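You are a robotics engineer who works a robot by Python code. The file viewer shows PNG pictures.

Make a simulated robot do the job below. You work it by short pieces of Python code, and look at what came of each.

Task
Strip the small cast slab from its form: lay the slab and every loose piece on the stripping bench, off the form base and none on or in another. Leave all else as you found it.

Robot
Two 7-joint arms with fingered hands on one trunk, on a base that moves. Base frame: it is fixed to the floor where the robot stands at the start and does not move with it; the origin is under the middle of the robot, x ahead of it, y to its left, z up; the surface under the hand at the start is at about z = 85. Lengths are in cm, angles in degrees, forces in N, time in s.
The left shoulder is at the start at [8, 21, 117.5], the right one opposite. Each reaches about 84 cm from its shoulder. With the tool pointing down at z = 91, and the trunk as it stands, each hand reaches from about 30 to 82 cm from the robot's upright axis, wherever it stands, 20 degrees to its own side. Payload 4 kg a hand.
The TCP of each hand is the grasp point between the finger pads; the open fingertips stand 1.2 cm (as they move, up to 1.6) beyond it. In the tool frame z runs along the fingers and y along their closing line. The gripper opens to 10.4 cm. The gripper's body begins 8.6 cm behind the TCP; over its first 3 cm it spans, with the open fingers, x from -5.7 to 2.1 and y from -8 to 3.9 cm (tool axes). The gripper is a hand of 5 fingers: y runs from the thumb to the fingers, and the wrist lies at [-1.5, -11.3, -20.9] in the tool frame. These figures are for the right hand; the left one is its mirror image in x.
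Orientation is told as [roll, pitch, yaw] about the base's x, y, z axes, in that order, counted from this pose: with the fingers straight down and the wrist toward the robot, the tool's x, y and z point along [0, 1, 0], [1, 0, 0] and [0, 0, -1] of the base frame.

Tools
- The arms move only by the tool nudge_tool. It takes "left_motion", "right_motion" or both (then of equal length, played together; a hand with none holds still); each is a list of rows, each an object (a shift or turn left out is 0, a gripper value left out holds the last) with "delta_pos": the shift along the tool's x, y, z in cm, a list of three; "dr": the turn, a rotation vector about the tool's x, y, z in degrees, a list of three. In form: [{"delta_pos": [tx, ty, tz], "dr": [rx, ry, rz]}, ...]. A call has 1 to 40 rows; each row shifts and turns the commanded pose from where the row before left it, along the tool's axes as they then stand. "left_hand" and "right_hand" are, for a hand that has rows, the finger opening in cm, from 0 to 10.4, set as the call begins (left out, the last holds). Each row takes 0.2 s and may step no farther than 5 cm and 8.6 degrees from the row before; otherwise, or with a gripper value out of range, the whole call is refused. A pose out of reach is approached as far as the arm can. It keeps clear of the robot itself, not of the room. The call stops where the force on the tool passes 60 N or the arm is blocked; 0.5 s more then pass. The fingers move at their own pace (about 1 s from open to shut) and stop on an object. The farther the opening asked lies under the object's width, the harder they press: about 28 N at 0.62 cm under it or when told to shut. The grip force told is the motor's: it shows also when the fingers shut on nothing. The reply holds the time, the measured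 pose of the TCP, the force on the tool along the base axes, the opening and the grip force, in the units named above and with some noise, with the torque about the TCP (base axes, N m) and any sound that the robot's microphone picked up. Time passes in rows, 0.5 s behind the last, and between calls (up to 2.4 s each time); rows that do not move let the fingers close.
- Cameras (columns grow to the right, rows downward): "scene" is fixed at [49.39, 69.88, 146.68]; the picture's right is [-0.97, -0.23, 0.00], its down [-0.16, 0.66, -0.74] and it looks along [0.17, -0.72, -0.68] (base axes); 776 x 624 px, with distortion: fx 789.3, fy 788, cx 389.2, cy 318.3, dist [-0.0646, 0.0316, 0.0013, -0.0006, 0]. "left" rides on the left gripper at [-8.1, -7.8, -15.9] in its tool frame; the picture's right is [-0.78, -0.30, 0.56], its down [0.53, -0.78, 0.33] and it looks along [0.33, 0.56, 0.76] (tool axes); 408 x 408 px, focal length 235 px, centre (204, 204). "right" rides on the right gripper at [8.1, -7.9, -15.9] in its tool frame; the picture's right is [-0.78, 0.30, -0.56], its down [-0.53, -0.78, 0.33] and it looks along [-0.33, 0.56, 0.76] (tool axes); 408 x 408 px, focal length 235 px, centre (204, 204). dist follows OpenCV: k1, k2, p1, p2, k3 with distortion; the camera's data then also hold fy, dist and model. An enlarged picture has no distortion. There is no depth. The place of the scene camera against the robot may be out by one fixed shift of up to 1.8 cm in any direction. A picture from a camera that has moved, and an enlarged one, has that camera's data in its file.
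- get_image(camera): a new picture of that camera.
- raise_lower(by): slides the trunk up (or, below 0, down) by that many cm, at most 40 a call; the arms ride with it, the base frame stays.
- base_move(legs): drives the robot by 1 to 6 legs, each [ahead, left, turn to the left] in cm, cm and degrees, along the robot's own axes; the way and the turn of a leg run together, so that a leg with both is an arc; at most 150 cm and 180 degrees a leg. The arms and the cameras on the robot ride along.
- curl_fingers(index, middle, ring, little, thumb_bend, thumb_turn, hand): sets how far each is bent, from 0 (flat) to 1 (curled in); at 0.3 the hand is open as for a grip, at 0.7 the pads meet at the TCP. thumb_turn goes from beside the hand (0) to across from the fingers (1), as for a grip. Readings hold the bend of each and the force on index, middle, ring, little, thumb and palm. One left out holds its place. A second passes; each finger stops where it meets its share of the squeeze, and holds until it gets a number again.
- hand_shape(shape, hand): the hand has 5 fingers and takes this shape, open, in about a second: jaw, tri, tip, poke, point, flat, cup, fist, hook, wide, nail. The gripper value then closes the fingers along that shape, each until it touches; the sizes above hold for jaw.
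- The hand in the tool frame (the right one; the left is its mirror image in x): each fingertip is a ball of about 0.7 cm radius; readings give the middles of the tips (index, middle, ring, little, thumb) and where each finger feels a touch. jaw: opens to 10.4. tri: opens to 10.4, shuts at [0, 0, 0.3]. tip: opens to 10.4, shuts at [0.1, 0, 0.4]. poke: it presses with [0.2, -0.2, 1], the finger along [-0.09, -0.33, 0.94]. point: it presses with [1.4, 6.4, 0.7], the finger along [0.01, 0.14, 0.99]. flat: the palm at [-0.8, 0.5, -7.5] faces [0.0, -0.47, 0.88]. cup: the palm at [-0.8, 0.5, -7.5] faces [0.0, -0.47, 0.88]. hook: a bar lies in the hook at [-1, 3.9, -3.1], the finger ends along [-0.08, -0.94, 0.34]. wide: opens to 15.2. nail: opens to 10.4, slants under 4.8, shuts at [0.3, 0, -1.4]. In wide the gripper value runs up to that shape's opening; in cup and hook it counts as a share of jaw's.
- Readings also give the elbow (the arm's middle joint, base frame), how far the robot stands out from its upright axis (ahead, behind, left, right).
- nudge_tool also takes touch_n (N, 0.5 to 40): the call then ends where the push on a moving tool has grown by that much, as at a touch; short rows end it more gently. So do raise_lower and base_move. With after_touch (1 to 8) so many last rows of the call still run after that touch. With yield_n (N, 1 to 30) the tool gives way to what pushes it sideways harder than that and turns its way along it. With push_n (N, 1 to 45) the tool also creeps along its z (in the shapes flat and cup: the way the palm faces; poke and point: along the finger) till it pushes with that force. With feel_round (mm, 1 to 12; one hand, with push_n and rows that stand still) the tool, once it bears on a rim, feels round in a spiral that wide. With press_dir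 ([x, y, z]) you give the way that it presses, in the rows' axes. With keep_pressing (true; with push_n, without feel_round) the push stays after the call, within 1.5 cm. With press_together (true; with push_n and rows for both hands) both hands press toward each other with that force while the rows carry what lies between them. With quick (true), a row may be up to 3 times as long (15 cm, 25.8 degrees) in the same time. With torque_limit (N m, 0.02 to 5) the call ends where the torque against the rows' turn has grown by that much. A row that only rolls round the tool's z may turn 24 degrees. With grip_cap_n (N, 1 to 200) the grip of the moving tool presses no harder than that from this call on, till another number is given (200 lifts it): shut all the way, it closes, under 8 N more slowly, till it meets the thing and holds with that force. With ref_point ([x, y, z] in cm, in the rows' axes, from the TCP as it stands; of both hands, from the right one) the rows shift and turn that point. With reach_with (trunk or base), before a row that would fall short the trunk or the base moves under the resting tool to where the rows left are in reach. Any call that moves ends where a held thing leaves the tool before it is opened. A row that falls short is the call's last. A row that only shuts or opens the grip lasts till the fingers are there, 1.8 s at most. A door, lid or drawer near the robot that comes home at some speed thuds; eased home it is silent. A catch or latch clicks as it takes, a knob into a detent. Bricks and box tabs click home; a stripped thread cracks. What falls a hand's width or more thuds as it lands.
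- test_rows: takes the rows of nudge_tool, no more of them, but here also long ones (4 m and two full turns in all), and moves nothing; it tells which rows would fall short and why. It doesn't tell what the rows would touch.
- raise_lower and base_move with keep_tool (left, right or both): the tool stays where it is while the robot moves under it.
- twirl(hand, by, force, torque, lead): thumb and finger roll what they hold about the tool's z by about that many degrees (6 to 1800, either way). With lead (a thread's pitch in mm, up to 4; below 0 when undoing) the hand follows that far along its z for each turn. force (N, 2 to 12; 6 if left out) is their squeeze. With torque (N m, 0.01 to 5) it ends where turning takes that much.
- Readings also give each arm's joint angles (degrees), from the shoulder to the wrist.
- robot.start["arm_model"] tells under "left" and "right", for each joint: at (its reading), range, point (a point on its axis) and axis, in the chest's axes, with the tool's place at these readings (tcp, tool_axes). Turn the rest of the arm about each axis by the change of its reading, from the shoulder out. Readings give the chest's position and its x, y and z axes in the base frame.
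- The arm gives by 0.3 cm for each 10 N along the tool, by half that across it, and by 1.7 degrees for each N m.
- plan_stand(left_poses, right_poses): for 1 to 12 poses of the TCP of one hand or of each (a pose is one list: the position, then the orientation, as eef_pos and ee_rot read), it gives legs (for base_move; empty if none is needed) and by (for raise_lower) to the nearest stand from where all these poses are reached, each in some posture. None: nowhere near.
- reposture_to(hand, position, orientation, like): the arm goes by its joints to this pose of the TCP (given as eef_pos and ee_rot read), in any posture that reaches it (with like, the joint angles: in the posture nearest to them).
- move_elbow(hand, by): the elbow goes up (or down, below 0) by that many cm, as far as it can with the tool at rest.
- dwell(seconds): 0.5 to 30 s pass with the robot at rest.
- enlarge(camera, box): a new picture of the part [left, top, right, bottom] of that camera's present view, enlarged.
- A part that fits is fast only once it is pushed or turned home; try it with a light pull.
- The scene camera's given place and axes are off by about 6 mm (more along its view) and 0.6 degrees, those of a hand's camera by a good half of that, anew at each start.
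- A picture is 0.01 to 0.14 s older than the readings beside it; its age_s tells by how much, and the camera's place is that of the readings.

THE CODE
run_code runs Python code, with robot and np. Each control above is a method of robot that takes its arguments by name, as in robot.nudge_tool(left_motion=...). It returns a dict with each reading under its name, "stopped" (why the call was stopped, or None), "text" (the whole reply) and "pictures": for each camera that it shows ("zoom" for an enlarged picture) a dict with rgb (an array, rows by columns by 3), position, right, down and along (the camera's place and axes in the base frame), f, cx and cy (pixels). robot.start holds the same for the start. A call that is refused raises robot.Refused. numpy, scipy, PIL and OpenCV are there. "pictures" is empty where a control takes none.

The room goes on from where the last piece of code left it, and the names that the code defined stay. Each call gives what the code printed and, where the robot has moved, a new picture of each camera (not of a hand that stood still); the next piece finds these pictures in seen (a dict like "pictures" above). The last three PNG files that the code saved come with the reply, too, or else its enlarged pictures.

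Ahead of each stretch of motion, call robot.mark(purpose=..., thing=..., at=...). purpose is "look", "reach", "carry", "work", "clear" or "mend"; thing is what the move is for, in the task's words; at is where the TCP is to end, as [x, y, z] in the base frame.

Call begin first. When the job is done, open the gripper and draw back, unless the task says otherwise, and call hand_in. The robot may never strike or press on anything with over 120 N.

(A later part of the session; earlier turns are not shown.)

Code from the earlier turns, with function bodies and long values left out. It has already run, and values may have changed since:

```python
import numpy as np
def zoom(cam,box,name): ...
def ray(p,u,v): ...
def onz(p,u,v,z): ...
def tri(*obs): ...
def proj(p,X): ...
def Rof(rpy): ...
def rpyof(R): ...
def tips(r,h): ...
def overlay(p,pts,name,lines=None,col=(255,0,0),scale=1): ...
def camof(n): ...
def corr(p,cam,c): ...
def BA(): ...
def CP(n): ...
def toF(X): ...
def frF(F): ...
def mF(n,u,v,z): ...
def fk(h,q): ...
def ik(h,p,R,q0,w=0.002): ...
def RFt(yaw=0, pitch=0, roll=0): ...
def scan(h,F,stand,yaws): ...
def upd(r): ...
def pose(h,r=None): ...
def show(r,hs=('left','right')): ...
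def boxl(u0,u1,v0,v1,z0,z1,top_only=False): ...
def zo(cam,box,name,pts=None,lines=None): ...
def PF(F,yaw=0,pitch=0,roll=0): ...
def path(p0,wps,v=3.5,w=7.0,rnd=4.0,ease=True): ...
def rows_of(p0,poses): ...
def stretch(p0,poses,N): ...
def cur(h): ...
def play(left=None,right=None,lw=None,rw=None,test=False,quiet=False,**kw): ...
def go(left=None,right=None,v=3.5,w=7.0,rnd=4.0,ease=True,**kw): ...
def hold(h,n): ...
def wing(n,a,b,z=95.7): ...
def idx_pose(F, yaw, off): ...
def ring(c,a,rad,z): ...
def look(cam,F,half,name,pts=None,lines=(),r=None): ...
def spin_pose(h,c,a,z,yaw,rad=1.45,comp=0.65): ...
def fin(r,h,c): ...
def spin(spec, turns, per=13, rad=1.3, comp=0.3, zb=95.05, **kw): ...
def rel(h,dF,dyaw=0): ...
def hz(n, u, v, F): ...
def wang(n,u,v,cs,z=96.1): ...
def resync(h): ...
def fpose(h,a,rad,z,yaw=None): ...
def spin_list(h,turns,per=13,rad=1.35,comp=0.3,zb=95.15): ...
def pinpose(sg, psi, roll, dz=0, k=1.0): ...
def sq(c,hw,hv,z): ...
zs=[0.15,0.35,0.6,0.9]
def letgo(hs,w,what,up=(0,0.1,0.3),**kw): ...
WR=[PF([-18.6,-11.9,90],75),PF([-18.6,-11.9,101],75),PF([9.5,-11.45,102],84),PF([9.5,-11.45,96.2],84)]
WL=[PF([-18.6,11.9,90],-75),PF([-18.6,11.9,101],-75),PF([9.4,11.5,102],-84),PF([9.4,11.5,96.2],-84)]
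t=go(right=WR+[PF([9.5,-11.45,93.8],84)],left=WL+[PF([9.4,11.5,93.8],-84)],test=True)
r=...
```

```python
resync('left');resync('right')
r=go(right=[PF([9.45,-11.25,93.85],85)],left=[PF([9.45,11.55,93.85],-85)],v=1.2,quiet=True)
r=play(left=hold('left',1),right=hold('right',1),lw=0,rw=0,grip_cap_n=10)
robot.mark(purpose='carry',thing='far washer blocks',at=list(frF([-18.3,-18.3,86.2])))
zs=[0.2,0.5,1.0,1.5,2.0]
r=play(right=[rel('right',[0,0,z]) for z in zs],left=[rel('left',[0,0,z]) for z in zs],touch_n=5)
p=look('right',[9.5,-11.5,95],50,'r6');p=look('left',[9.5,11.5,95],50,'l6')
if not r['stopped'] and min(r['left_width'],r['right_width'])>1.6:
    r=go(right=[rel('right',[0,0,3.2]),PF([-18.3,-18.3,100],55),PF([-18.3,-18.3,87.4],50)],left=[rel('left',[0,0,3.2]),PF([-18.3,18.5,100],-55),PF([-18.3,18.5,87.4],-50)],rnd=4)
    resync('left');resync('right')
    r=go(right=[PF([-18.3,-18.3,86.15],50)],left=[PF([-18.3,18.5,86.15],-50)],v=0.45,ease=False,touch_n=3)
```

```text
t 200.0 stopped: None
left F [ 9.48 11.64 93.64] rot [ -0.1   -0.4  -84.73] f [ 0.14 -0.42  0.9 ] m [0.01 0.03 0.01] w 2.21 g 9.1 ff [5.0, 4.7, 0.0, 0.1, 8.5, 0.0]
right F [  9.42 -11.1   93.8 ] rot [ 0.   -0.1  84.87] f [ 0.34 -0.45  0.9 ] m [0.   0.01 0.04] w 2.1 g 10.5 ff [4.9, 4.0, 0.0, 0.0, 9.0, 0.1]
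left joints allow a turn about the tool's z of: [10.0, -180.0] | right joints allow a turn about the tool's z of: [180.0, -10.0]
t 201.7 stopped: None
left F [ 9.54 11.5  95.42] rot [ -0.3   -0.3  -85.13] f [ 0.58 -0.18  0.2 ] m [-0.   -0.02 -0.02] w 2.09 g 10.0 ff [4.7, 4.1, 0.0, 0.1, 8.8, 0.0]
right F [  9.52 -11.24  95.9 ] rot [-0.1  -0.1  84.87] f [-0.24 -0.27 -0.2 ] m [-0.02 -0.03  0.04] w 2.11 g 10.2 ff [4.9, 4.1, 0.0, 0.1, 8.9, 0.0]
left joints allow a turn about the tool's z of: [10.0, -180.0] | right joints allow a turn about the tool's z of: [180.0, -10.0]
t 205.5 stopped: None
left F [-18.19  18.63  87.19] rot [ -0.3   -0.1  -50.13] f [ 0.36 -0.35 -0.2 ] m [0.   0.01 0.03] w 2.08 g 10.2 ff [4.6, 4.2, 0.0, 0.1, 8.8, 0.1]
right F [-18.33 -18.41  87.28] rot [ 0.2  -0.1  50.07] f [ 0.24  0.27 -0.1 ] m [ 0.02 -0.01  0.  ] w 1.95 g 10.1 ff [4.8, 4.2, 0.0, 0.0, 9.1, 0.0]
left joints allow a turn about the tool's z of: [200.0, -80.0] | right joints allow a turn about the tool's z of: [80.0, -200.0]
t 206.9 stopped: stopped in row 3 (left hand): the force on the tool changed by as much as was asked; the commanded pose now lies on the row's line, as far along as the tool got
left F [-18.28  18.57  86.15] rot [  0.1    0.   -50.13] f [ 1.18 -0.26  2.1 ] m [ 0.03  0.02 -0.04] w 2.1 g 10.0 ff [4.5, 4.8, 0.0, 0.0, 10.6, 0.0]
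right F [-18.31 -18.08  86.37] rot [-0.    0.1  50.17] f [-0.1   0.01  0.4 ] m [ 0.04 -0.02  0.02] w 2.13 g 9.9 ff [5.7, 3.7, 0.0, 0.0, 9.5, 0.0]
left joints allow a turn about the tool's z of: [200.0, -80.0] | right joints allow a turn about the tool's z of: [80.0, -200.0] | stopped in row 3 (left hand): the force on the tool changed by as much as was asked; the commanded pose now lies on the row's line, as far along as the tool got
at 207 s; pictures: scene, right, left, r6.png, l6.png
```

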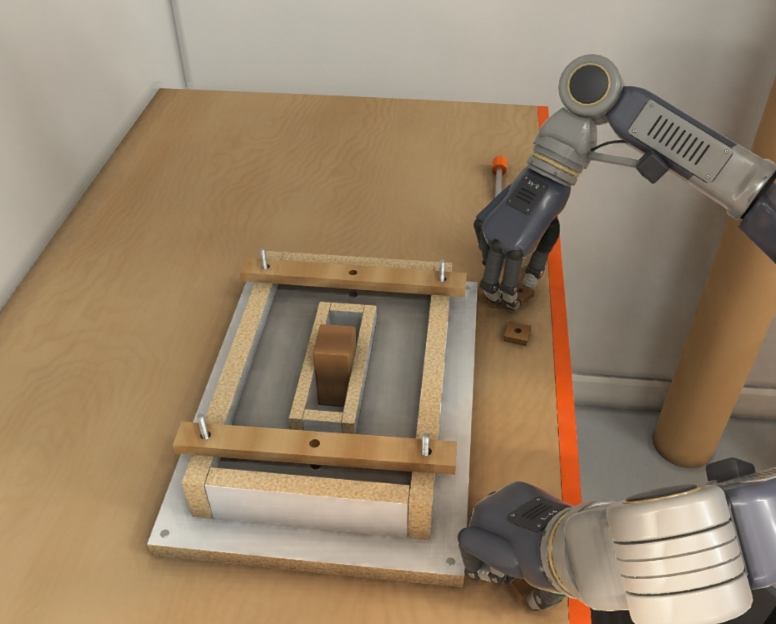

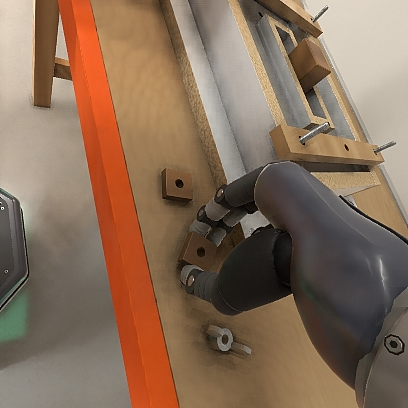

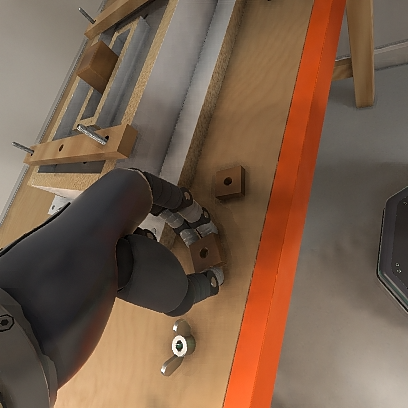

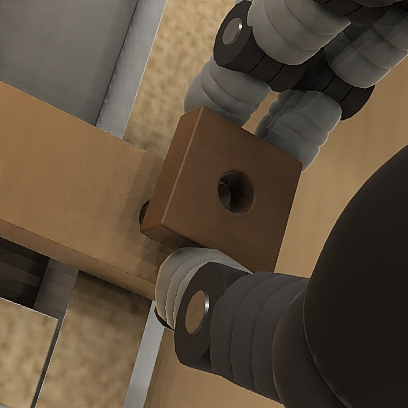

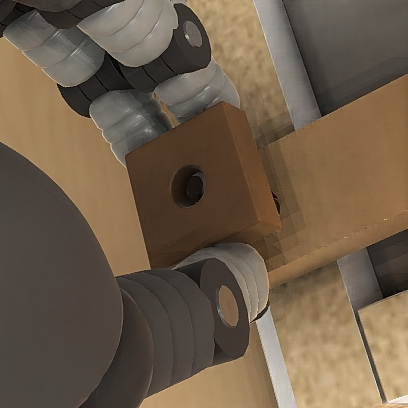

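```python
resync('left');resync('right')
r=play(right=[rel('right',[0,0,-0.15])],quiet=True)
r=letgo(['right','left'],4.2,'far washer blocks')
robot.mark(purpose='reach',thing='the two cross bars',at=list(frF([0,-11.4,93.05])))
WR=[PF([-18.6,-18.3,90],50),PF([-18.6,-18.3,100],55),PF([0,-11.35,101],90),PF([0,-11.35,95.2],90)]
WL=[PF([-18.6,18.6,90],-50),PF([-18.6,18.6,100],-55),PF([-0.1,11.5,101],-90),PF([-0.1,11.5,95.2],-90)]
r=go(right=WR,left=WL,rnd=4)
p=look('right',[0,-11.5,93.5],45,'r6',tips(r,'right')[[0,1]],sq([0,-11.5],3,1.27,93.0))
p=look('left',[0,11.5,93.5],45,'l6',tips(r,'left')[[0,1]],sq([0,11.5],3,1.27,93.0))
```

```text
t 212.7 stopped: None
left F [-0.07 11.54 95.32] rot [  0.     0.2  -89.83] f [ 0.73 -0.6  -0.5 ] m [-0.   -0.01  0.  ] w 4.16 g 0.1 ff [0.0, 0.0, 0.1, 0.0, 0.0, 0.1]
right F [  0.14 -11.26  94.99] rot [ 0.   -0.1  89.87] f [0.13 0.18 0.4 ] m [ 0.01 -0.01 -0.02] w 4.22 g 0.1 ff [0.1, 0.0, 0.0, 0.0, 0.1, 0.0]
left joints allow a turn about the tool's z of: [100.0, -150.0] | right joints allow a turn about the tool's z of: [150.0, -100.0]
at 213 s; pictures: scene, right, left, r6.png, l6.png
```

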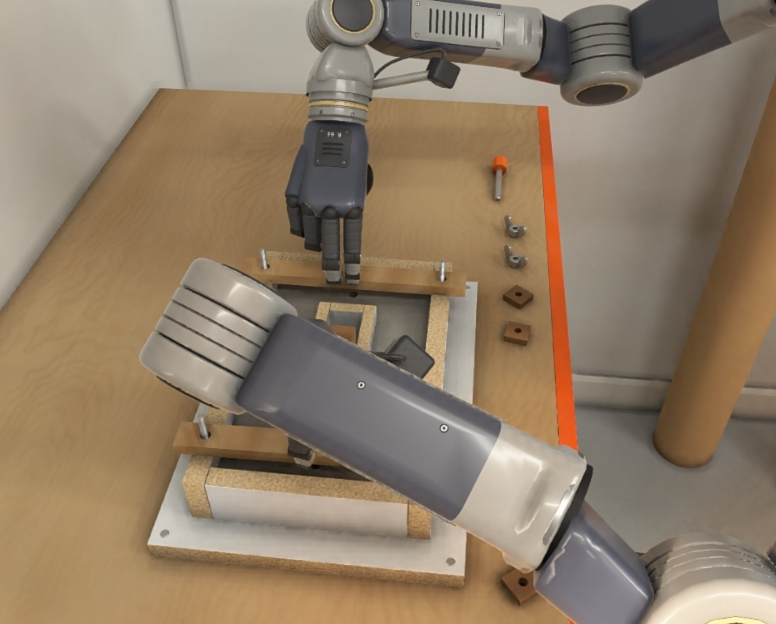

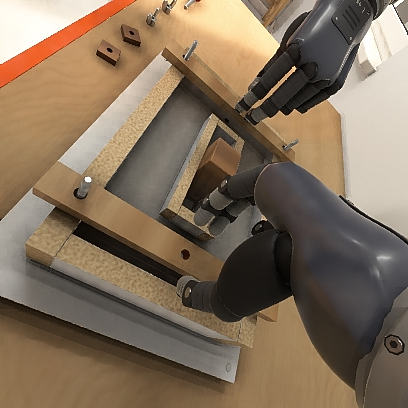

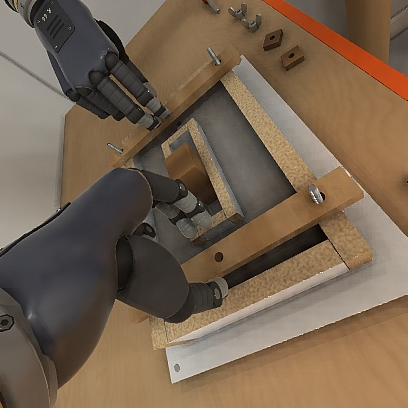

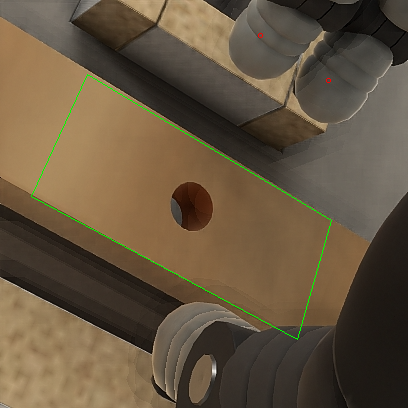

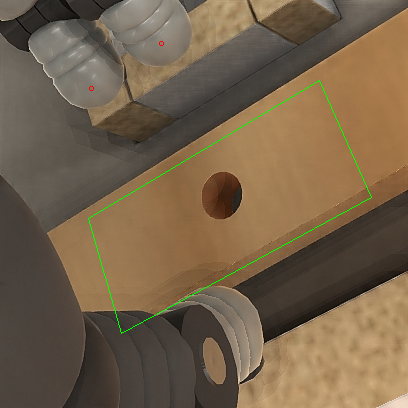

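```python
resync('left');resync('right')
r=go(right=[PF([0,-11.35,93.05],90)],left=[PF([-0.1,11.42,93.05],-90)],v=0.6,ease=False,touch_n=3,rw=3.8,lw=3.8)
if r['stopped']: resync('left');resync('right')
r=play(left=hold('left',1),right=hold('right',1),lw=0,rw=0,grip_cap_n=14)
robot.mark(purpose='carry',thing='the two cross bars',at=list(frF([-10.5,-35,86.3])))
zs=[0.2,0.5,1.0,1.5,2.0,2.5,3.0,3.5,4.0]
r=play(right=[rel('right',[0,0,z]) for z in zs],left=[rel('left',[0,0,z]) for z in zs],touch_n=6)
p=look('scene',[0,-11.5,96],130,'s6')
```

```text
t 214.5 stopped: stopped in row 4 (left hand): the force on the tool changed by as much as was asked; the commanded pose now lies on the row's line, as far along as the tool got
left F [-0.01 11.4  93.01] rot [ -0.1    0.2  -89.83] f [-0.35 -0.36 -0.3 ] m [ 0.02 -0.04  0.05] w 3.93 g 0.0 ff [0.1, 0.0, 0.1, 0.0, 0.0, 0.1]
right F [ -0.08 -11.65  93.26] rot [ 0.1  -0.1  89.87] f [-0.34  0.45  0.1 ] m [-0.02  0.01 -0.01] w 3.83 g 0.1 ff [0.1, 0.0, 0.1, 0.0, 0.1, 0.1]
left joints allow a turn about the tool's z of: [100.0, -160.0] | right joints allow a turn about the tool's z of: [160.0, -100.0] | stopped in row 4 (left hand): the force on the tool changed by as much as was asked; the commanded pose now lies on the row's line, as far along as the tool got
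t 216.2 stopped: None
left F [-0.01 11.44 93.02] rot [ -0.1    0.1  -89.83] f [-0.1   0.01 -0.5 ] m [-0.02 -0.02 -0.04] w 2.26 g 14.2 ff [5.2, 6.3, 0.0, 0.0, 11.6, 0.0]
right F [ -0.09 -11.49  93.33] rot [ 0.1  -0.1  89.87] f [-0.18  3.15  0.5 ] m [ 0.05 -0.04  0.02] w 1.98 g 14.3 ff [7.2, 7.7, 0.0, 0.1, 12.4, 0.0]
left joints allow a turn about the tool's z of: [100.0, -160.0] | right joints allow a turn about the tool's z of: [160.0, -100.0]
t 218.7 stopped: None
left F [-0.17 11.27 97.22] rot [ -0.1   -0.3  -90.03] f [-0.44 -0.24  0.1 ] m [ 0.04 -0.04  0.  ] w 2.25 g 13.7 ff [5.6, 6.2, 0.1, 0.0, 11.6, 0.0]
right F [ -0.05 -11.52  97.23] rot [ 0.1  -0.1  89.77] f [ 0.01  0.1  -1.2 ] m [ 0.01 -0.02  0.  ] w 1.89 g 13.9 ff [7.1, 7.2, 0.1, 0.0, 14.1, 0.1]
left joints allow a turn about the tool's z of: [100.0, -140.0] | right joints allow a turn about the tool's z of: [140.0, -100.0]
at 219 s; pictures: scene, right, left, s6.png
```

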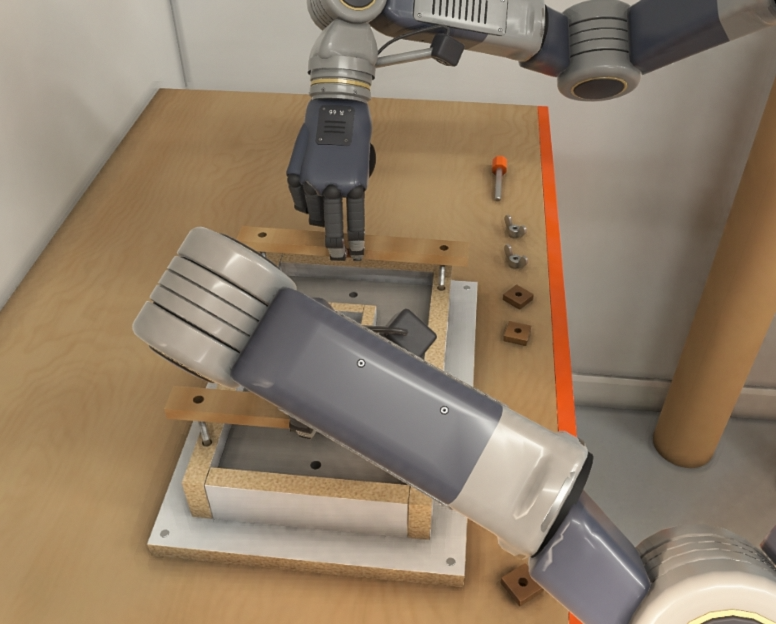

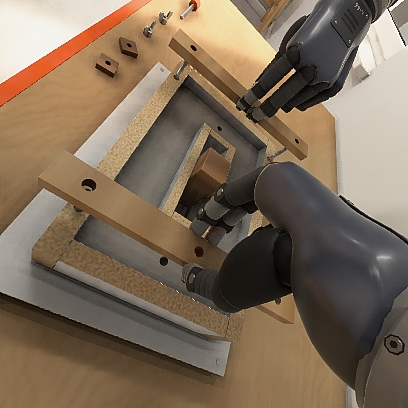

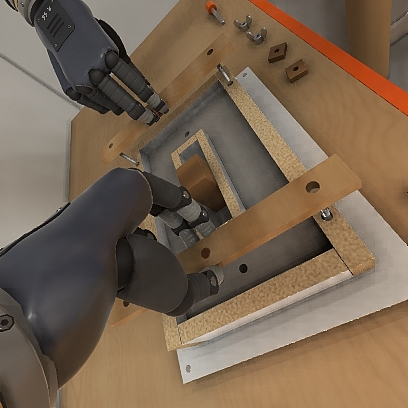

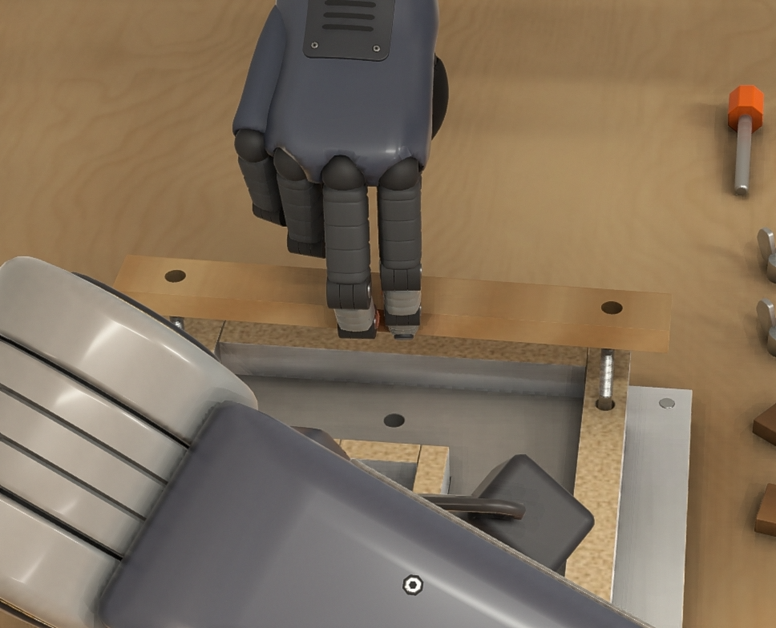

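```python
p=look('right',[-3,-11.5,96.5],90,'r6');p=look('left',[-3,-11.5,96.5],70,'l7');p=look('left',[-3,11.5,96.5],90,'l6')
```

```text
at 219 s; pictures: r6.png, l7.png, l6.png
```

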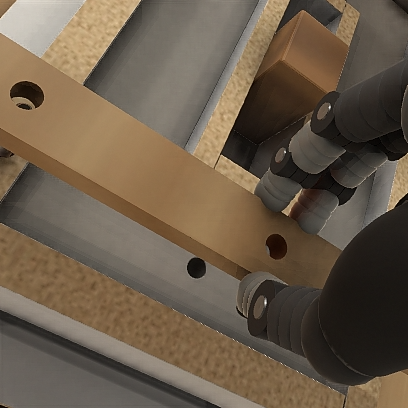

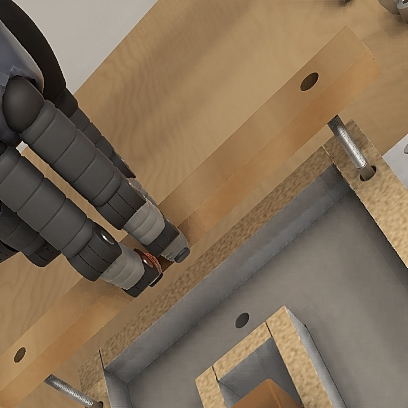

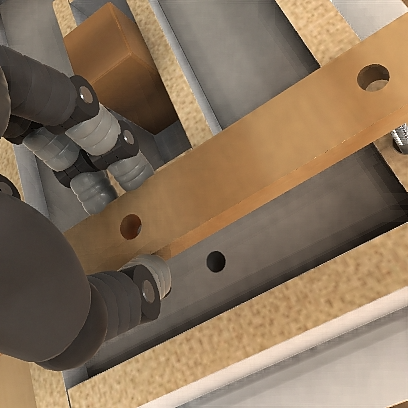

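```python
resync('left');resync('right')
r=go(right=[PF([-1,-14,99.5],88),PF([-10.5,-35.5,99],5),PF([-10.5,-35.5,87.6],0)],left=[PF([-1,14,99.5],-88),PF([-11,35.5,99],-5),PF([-11,35.5,87.3],0)],rnd=4)
resync('left');resync('right')
r=go(right=[PF([-10.5,-35.5,86.35],0)],left=[PF([-11,35.5,86.1],0)],v=0.4,ease=False,touch_n=3)
```

```text
t 222.7 stopped: None
left F [-11.01  35.67  87.14] rot [ 0.2   0.3  -0.13] f [-0.03  0.51 -0.8 ] m [-0.01  0.03  0.01] w 2.19 g 14.2 ff [5.5, 6.1, 0.0, 0.0, 11.8, 0.0]
right F [-10.44 -35.51  87.75] rot [-0.2  -0.2   0.17] f [-0.14  0.42 -0.6 ] m [-0.02 -0.03  0.01] w 1.96 g 14.2 ff [6.6, 7.2, 0.1, 0.1, 13.9, 0.1]
left joints allow a turn about the tool's z of: [180.0, -100.0] | right joints allow a turn about the tool's z of: [100.0, -180.0]
t 224.3 stopped: stopped in row 4 (left hand): the force on the tool changed by as much as was asked; the commanded pose now lies on the row's line, as far along as the tool got
left F [-10.93  35.42  86.28] rot [ 0.1  -0.1  -0.03] f [0.95 0.28 1.  ] m [0.01 0.01 0.  ] w 2.11 g 13.6 ff [5.8, 6.6, 0.0, 0.0, 12.6, 0.0]
right F [-10.44 -35.53  86.38] rot [ 0.   -0.1  -0.13] f [-0.26 -1.18  0.9 ] m [0. 0. 0.] w 1.98 g 14.0 ff [7.5, 6.5, 0.0, 0.1, 14.1, 0.0]
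left joints allow a turn about the tool's z of: [180.0, -110.0] | right joints allow a turn about the tool's z of: [110.0, -180.0] | stopped in row 4 (left hand): the force on the tool changed by as much as was asked; the commanded pose now lies on the row's line, as far along as the tool got
at 224 s; pictures: scene, right, left
```

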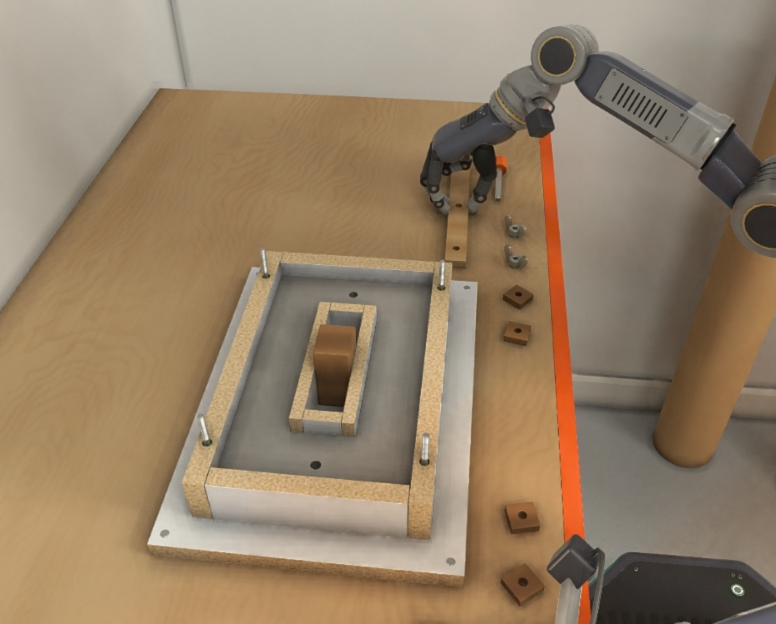

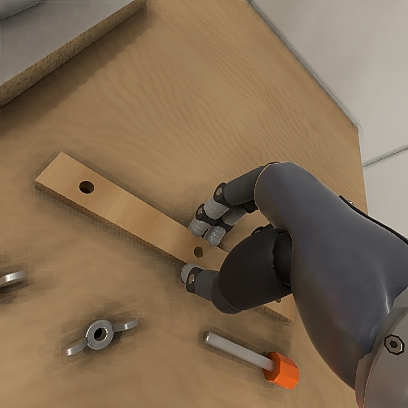

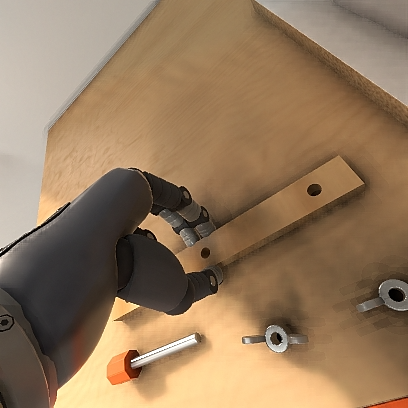

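```python
zoom('scene',[140,230,490,590],'s8');zoom('scene',[275,290,395,445],'s9')
def mz(n,pts,z): return np.array([mF(n,u,v,z) for u,v in pts])
```

```text
at 224 s; pictures: s8.png, s9.png
```

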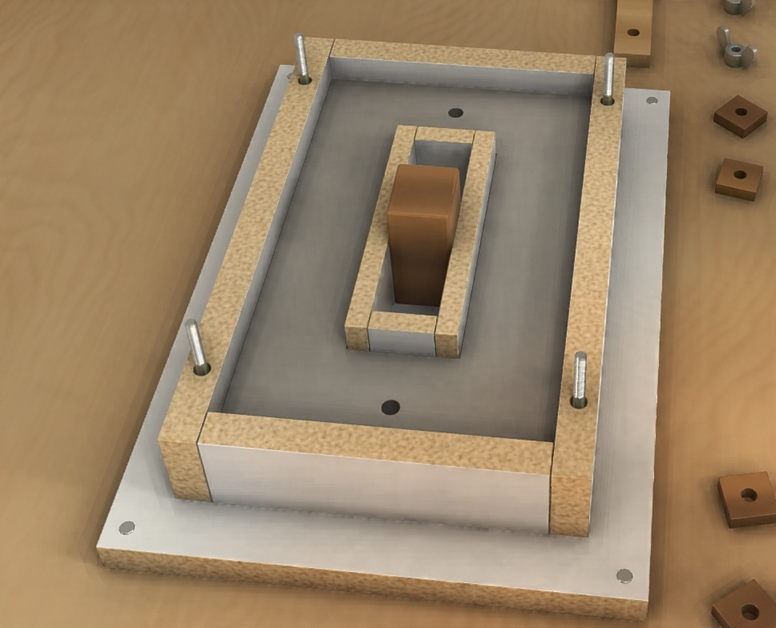

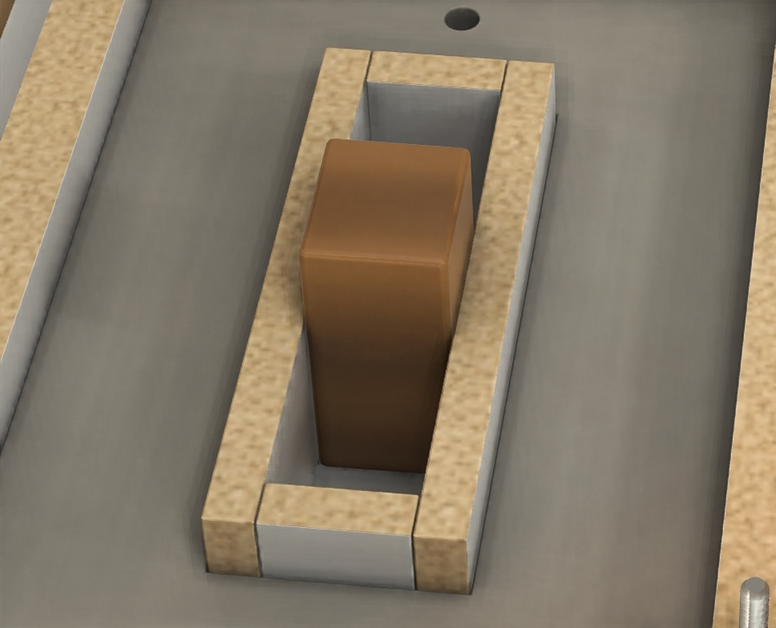

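```python
resync('left');resync('right')
r=letgo(['right','left'],4.2,'the two cross bars')
robot.mark(purpose='reach',thing='wedge of the inner box',at=list(frF([0,0,93.3])))
Rr=path(cur('right'),[PF([-10.5,-35.5,99],0),PF([0,-2,101],0),PF([0,0,97],0)],rnd=6)
L=path(cur('left'),[PF([-11,35.5,93],0)],v=1.5);L=L+[L[-1]]*(len(Rr)-len(L))
r=play(right=Rr,left=L)
resync('right')
r=go(right=[PF([0,0,93.3],0)],v=1.2,rw=5.6,touch_n=4)
r=play(right=hold('right',1),rw=0,grip_cap_n=25)
print(toF(tips(r,'right'))[[0,1,4]])
robot.mark(purpose='work',thing='wedge of the inner box',at=list(frF([0,0,101])))
r=play(right=[rel('right',[0,0,z]) for z in [0.15,0.35,0.6,0.9,1.3,1.7,2.1]],touch_n=20)
p=look('scene',[0,0,93],80,'s6')
```

```text
t 230.5 stopped: None
left F [-11.07  35.63  92.86] rot [-0.4  -0.2  -0.03] f [-0.51 -0.03 -0.7 ] m [-0.01  0.01 -0.01] w 4.2 g 0.0 ff [0.0, 0.0, 0.1, 0.1, 0.0, 0.0]
right F [-0.07 -0.08 97.02] rot [0.   0.3  0.37] f [-0.34  0.45 -1.  ] m [ 0.01 -0.    0.  ] w 4.14 g 0.1 ff [0.0, 0.0, 0.0, 0.0, 0.0, 0.0]
left joints allow a turn about the tool's z of: [190.0, -90.0] | right joints allow a turn about the tool's z of: [50.0, -150.0]
t 232.4 stopped: None
right F [ 0.06  0.02 93.25] rot [-0.1   0.   -0.13] f [-0.16  0.32 -0.4 ] m [-0.02  0.01  0.01] w 5.49 g 0.1 ff [0.0, 0.0, 0.1, 0.0, 0.0, 0.0]
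right joints allow a turn about the tool's z of: [70.0, -150.0]
t 233.9 stopped: None
right F [ 0.06  0.01 93.25] rot [-0.1  -0.1  -0.13] f [ 0.48  0.54 -1.1 ] m [ 0.02 -0.    0.06] w 3.03 g 25.1 ff [8.8, 10.1, 0.0, 0.0, 18.5, 0.0]
right joints allow a turn about the tool's z of: [70.0, -150.0]
[[ 2.14  0.88 92.86]
 [ 2.15 -0.89 92.81]
 [-2.16  0.04 92.98]]
t 235.7 stopped: None
right F [ 0.07  0.09 95.43] rot [ 0.   -0.1  -0.13] f [ 0.   0.  -0.6] m [-0.02  0.01  0.02] w 2.5 g 25.4 ff [11.4, 12.2, 0.1, 0.0, 23.7, 0.1]
right joints allow a turn about the tool's z of: [60.0, -150.0] | heard: pop
at 236 s; pictures: scene, right, left, s6.png
```

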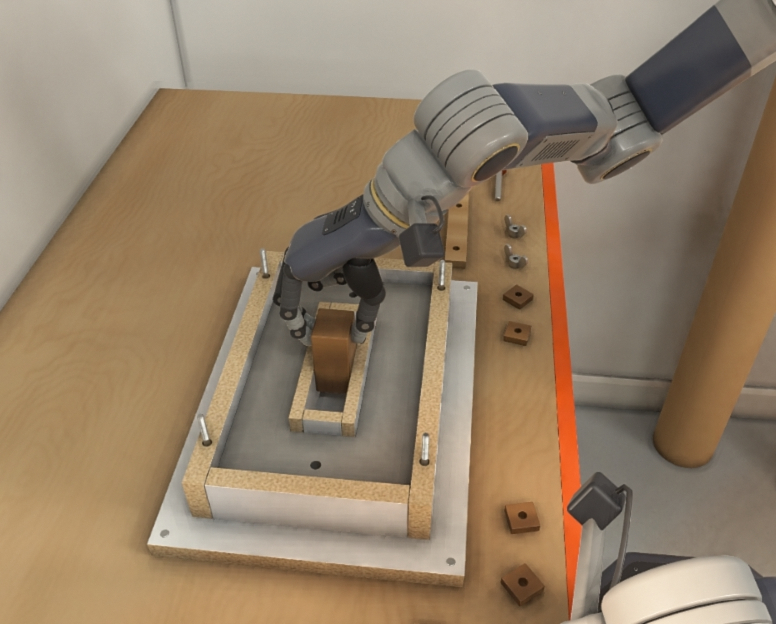

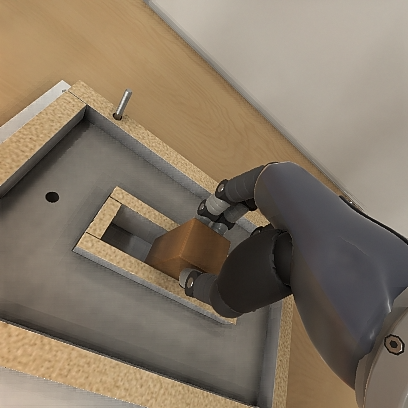

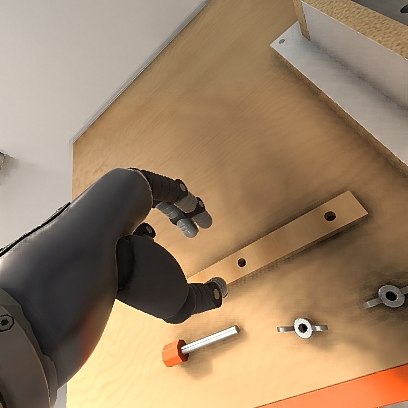

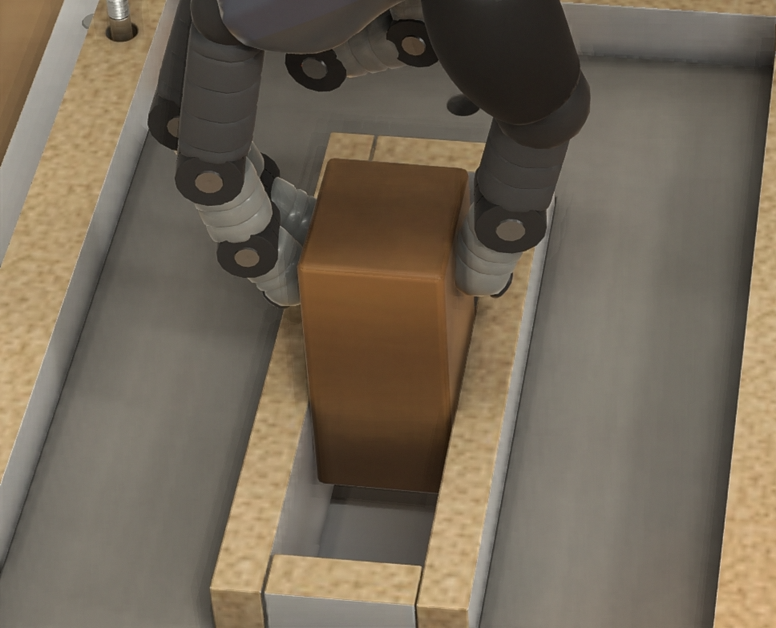

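```python
resync('right')
robot.mark(purpose='carry',thing='wedge of the inner box',at=list(frF([-12,-57,91.5])))
r=go(right=[PF([0.05,0,102.5],0),PF([-12,-57,100],-10),PF([-12,-57,92.6],-10)],rnd=3.2,grip_cap_n=16)
resync('right')
r=go(right=[PF([-12,-57,91.0],-10)],v=0.45,ease=False,touch_n=3)
p=look('scene',[-12,-57,89],50,'s6');zoom('scene',[275,290,395,445],'s9');
```

```text
t 241.2 stopped: None
right F [-12.11 -56.99  92.45] rot [  0.1    0.   -10.13] f [-0.13 -0.99 -0.5 ] m [ 0.01 -0.01 -0.01] w 2.63 g 16.2 ff [6.8, 7.9, 0.0, 0.0, 14.7, 0.0]
right joints allow a turn about the tool's z of: [180.0, -90.0]
t 242.7 stopped: stopped in row 4 (right hand): the force on the tool changed by as much as was asked; the commanded pose now lies on the row's line, as far along as the tool got
right F [-12.14 -57.06  91.38] rot [  0.1    0.   -10.13] f [ 1.   -0.04 -0.2 ] m [ 0.01  0.01 -0.01] w 2.73 g 16.2 ff [8.0, 7.8, 0.1, 0.1, 15.6, 0.0]
right joints allow a turn about the tool's z of: [180.0, -90.0] | stopped in row 4 (right hand): the force on the tool changed by as much as was asked; the commanded pose now lies on the row's line, as far along as the tool got
at 243 s; pictures: scene, right, s6.png, s9.png
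```

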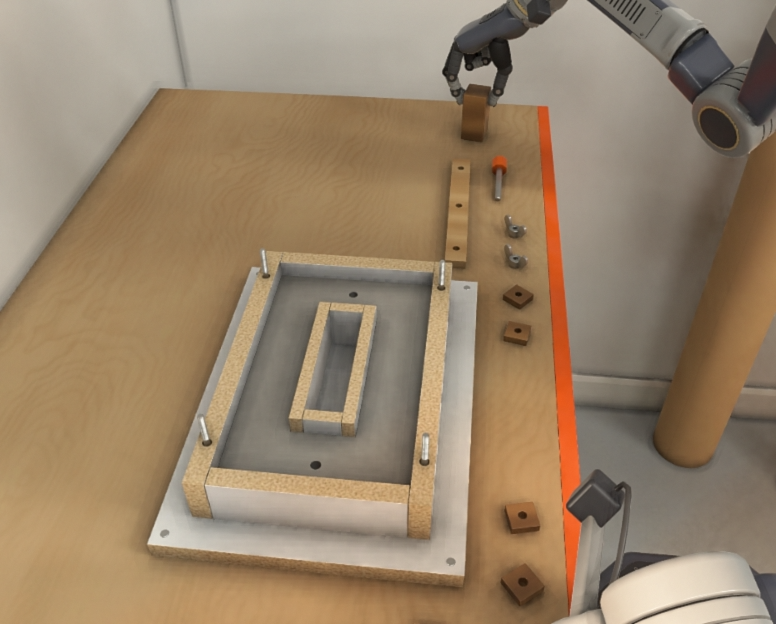

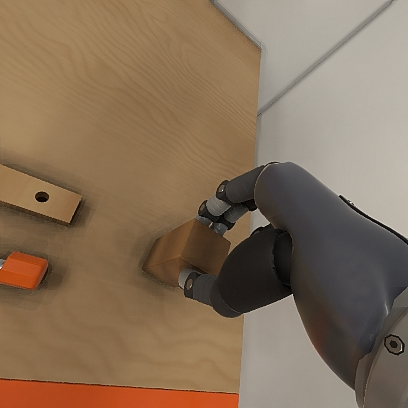

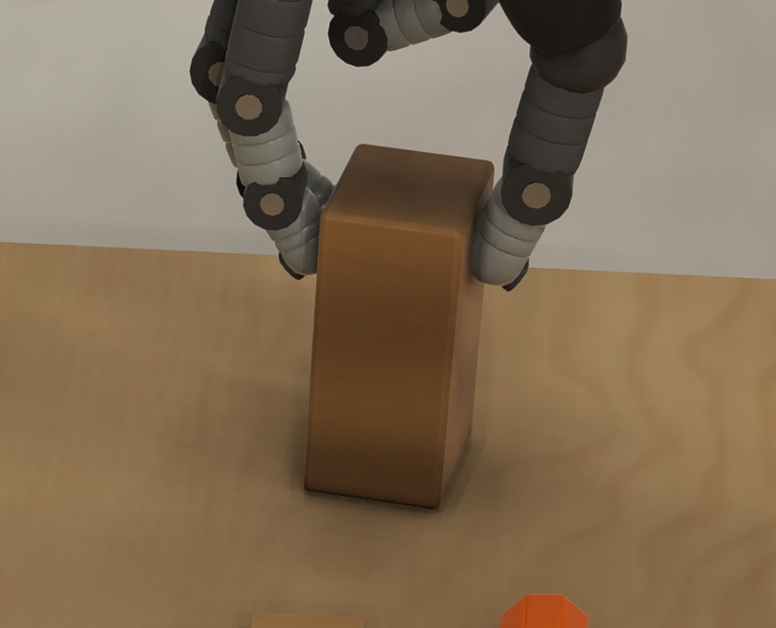

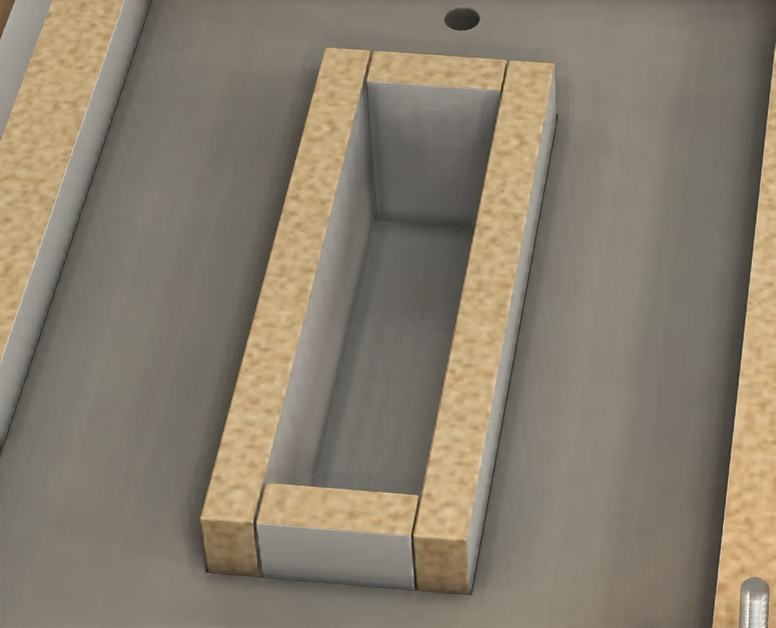

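```python
print(mz('s9',[(262,484),(418,495),(413,535),(257,523),(371,52),(506,60),(501,90),(367,82)],91.8))
print('slab top',hz('s9',470,594,[-2.9,7.9,0]),hz('s9',207,572,[2.9,7.9,0]), 'core top',hz('s9',467,540,[-2.9,7.9,0]))
resync('right')
r=letgo(['right'],5.4,'wedge of the inner box')
robot.mark(purpose='reach',thing='left end piece of the inner box',at=list(frF([0,7.3,91.3])))
WR=[PF([-12.1,-57,100.5],-8),PF([0,4,101],85),PF([0,7.3,99],90),PF([0,7.3,94],90)]
t=go(right=WR+[PF([0,7.3,91.3],90)],test=True)
if 'every row' in t['text']:
    r=go(right=WR,rnd=5,v=4.2)
    print(r['right_joint angles'])
    p=look('right',[0,7.3,92],55,'r6',tips(r,'right')[[0,1]],sq([0,7.3],1.7,0.6,91.8))
    p=look('scene',[0,7.3,92],55,'s6',tips(r,'right')[[0,1,4]],sq([0,7.3],1.7,0.6,91.8))
```

```text
[[ 1.83  6.88 91.8 ]
 [-1.72  6.83 91.8 ]
 [-1.79  7.99 91.8 ]
 [ 1.72  8.02 91.8 ]
 [ 1.8  -7.92 91.8 ]
 [-1.72 -7.97 91.8 ]
 [-1.75 -6.81 91.8 ]
 [ 1.71 -6.76 91.8 ]]
slab top 89.76632726364478 89.84206315985668 core top 91.65012523074247
25 every row is in reach
right fingertips at the last pose, as now bent (base frame): [[63.7, 29.0, 90.8], [65.4, 29.3, 90.8], [67.6, 25.4, 96.8], [68.8, 25.5, 97.4], [65.5, 22.3, 90.9]]
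t 249.9 stopped: None
right F [-0.1   7.39 93.67] rot [-0.2   0.2  89.97] f [ 0.48  0.54 -0.1 ] m [-0.04  0.01  0.02] w 5.44 g 0.0 ff [0.0, 0.0, 0.0, 0.1, 0.0, 0.0]
right joints allow a turn about the tool's z of: [170.0, -40.0]
[2.0, 57.3, -50.6, 55.4, 70.1, -74.6, -54.0]
at 250 s; pictures: scene, right, r6.png, s6.png
```

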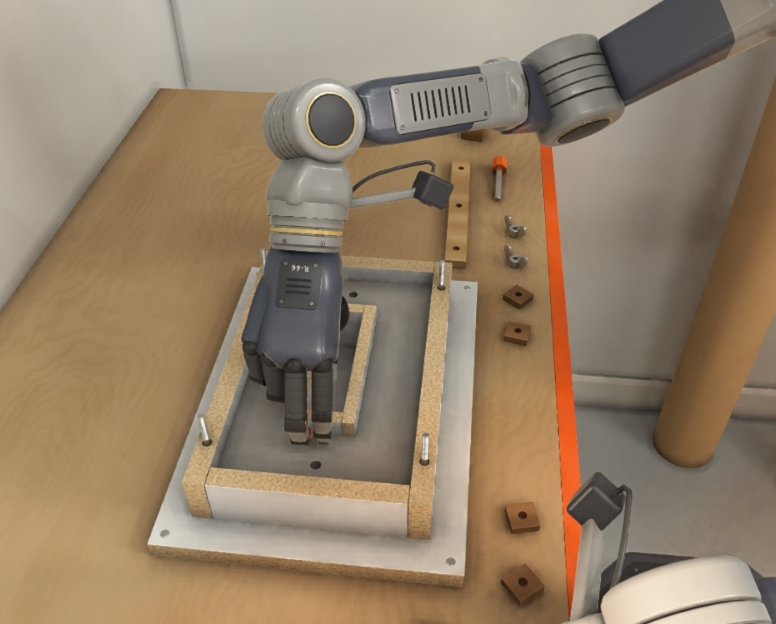

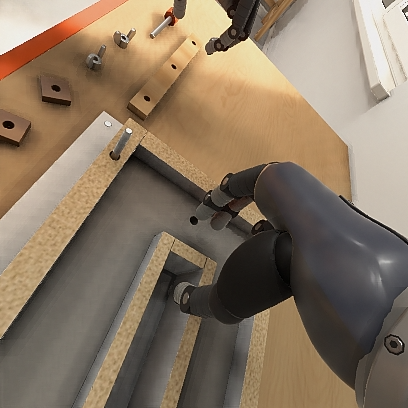

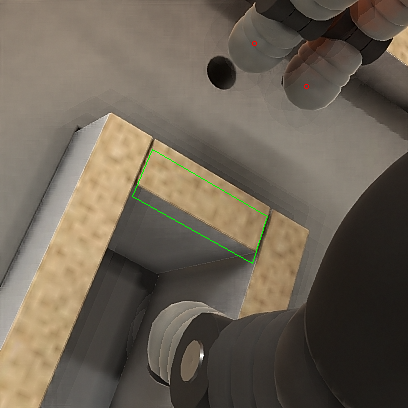

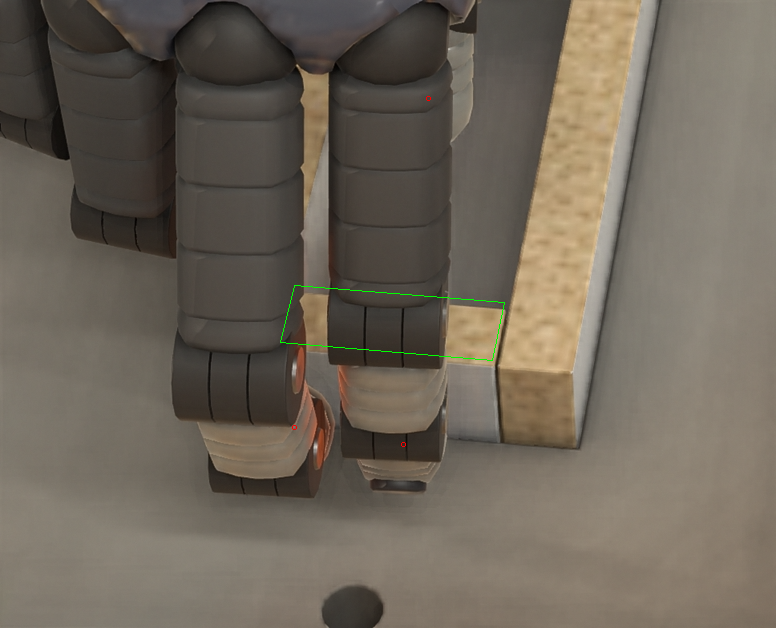

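```python
resync('right')
r=go(right=[PF([0,7.48,91.3],90)],v=1.0,rw=3.2,quiet=True)
r=play(right=hold('right',1),rw=0,grip_cap_n=20)
print(toF(tips(r,'right'))[[0,1,4]])
robot.mark(purpose='work',thing='left end piece of the inner box',at=list(frF([0,6.8,97])))
r=play(right=[rel('right',d) for d in [[0,-0.15,0.02],[0,-0.35,0.08],[0,-0.55,0.25],[0,-0.65,0.6],[0,-0.7,1.1],[0,-0.7,1.6]]],touch_n=15)
p=look('right',[0,7.3,91],60,'r6');p=look('scene',[0,7.3,92],60,'s6')
```

```text
t 252.9 stopped: None
right F [-0.07  7.38 91.48] rot [ 0.1  -0.2  90.37] f [ 0.69 -0.09  0.6 ] m [-0.03  0.02 -0.03] w 0.59 g 19.9 ff [9.2, 10.3, 0.1, 0.0, 19.5, 0.0]
right joints allow a turn about the tool's z of: [170.0, -40.0]
[[-0.88  8.27 91.16]
 [ 0.59  8.24 91.08]
 [-0.09  6.13 91.3 ]]
t 254.6 stopped: None
right F [-0.07  6.84 93.31] rot [ 0.1  -0.2  90.37] f [-0.48  0.17 -0.7 ] m [ 0.01 -0.02 -0.01] w 0.58 g 20.1 ff [10.3, 8.8, 0.1, 0.0, 19.2, 0.0]
right joints allow a turn about the tool's z of: [170.0, -40.0]
at 255 s; pictures: scene, right, r6.png, s6.png
```

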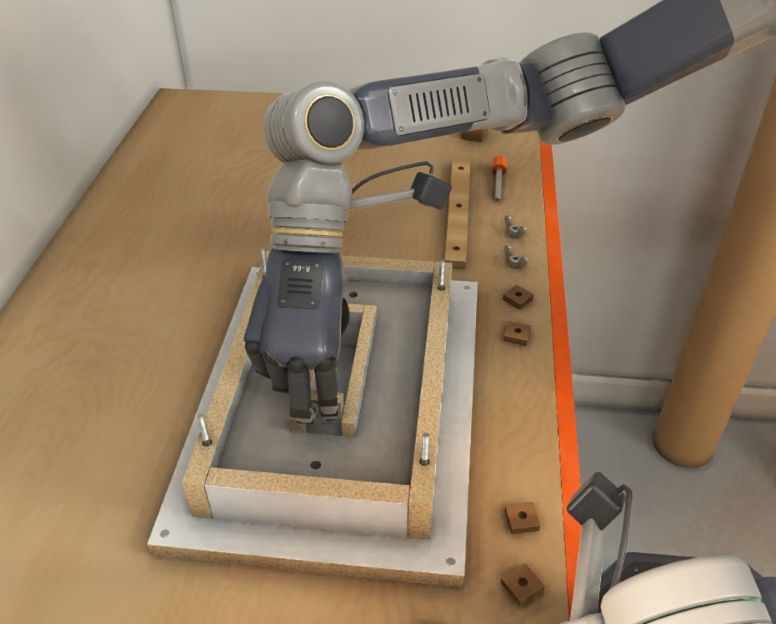

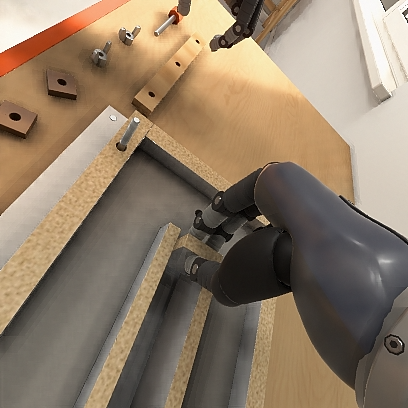

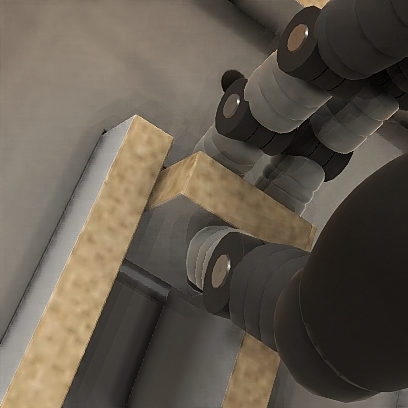

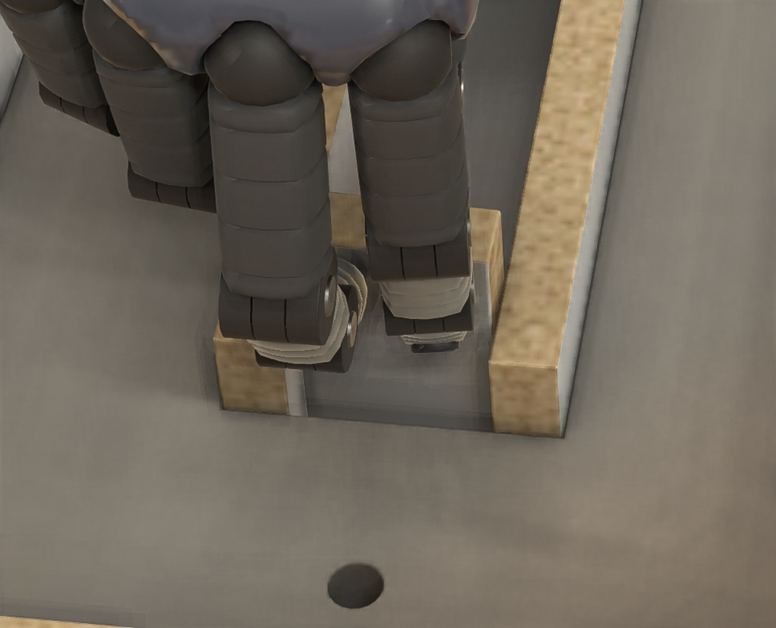

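```python
resync('right');resync('left')
robot.mark(purpose='carry',thing='left end piece of the inner box',at=list(frF([-4,-27,89.7])))
r=go(right=[rel('right',[0,0,3.6])],v=1.5,quiet=True,grip_cap_n=14)
WR=[rel('right',[0,0,3]),PF([-4,-27,100],5),PF([-4,-27,91.0],0)]
WL=[PF([-11,35,101],-10),PF([0,-4,102],-85),PF([0,-7.3,99],-90),PF([0,-7.3,94],-90)]
Rr=path(cur('right'),WR,rnd=4);L=path(cur('left'),WL,rnd=5)
print(len(Rr),len(L))
Rr=Rr+[Rr[-1]]*max(0,len(L)-len(Rr))
t=play(right=Rr,left=L,test=True)
if 'every row' in t['text']:
    r=play(right=Rr,left=L,lw=3.6)
    p=look('left',[0,-7.3,92],55,'l6',tips(r,'left')[[0,1]],sq([0,-7.35],1.7,0.6,91.8))
    p=look('right',[-4,-27,89],55,'r6');p=look('left',[-4,-27,89],45,'l7')
```

```text
17 18
18 every row is in reach
left fingertips at the last pose, as now bent (base frame): [[66.6, 8.2, 93.5], [68.3, 8.4, 93.5], [69.5, 12.1, 99.4], [70.5, 12.4, 100.1], [66.7, 14.0, 93.6]]
right fingertips at the last pose, as now bent (base frame): [[66.3, -7.9, 90.4], [66.7, -9.6, 90.4], [65.6, -11.5, 97.3], [65.6, -12.7, 97.9], [64.4, -9.2, 90.5]]
t 260.5 stopped: None
left F [ 0.06 -7.57 93.82] rot [  0.2    0.1  -89.83] f [-0.1   0.01  0.  ] m [-0.01  0.01  0.03] w 3.71 g 0.1 ff [0.1, 0.1, 0.1, 0.1, 0.0, 0.1]
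right F [ -4.06 -27.16  90.82] rot [ 0.1   0.4  -0.03] f [ 0.8  0.7 -0.6] m [ 0.02 -0.02  0.01] w 0.62 g 14.4 ff [7.1, 6.5, 0.0, 0.0, 13.6, 0.0]
left joints allow a turn about the tool's z of: [40.0, -170.0] | right joints allow a turn about the tool's z of: [90.0, -190.0]
at 260 s; pictures: scene, right, left, l6.png, r6.png, l7.png
```

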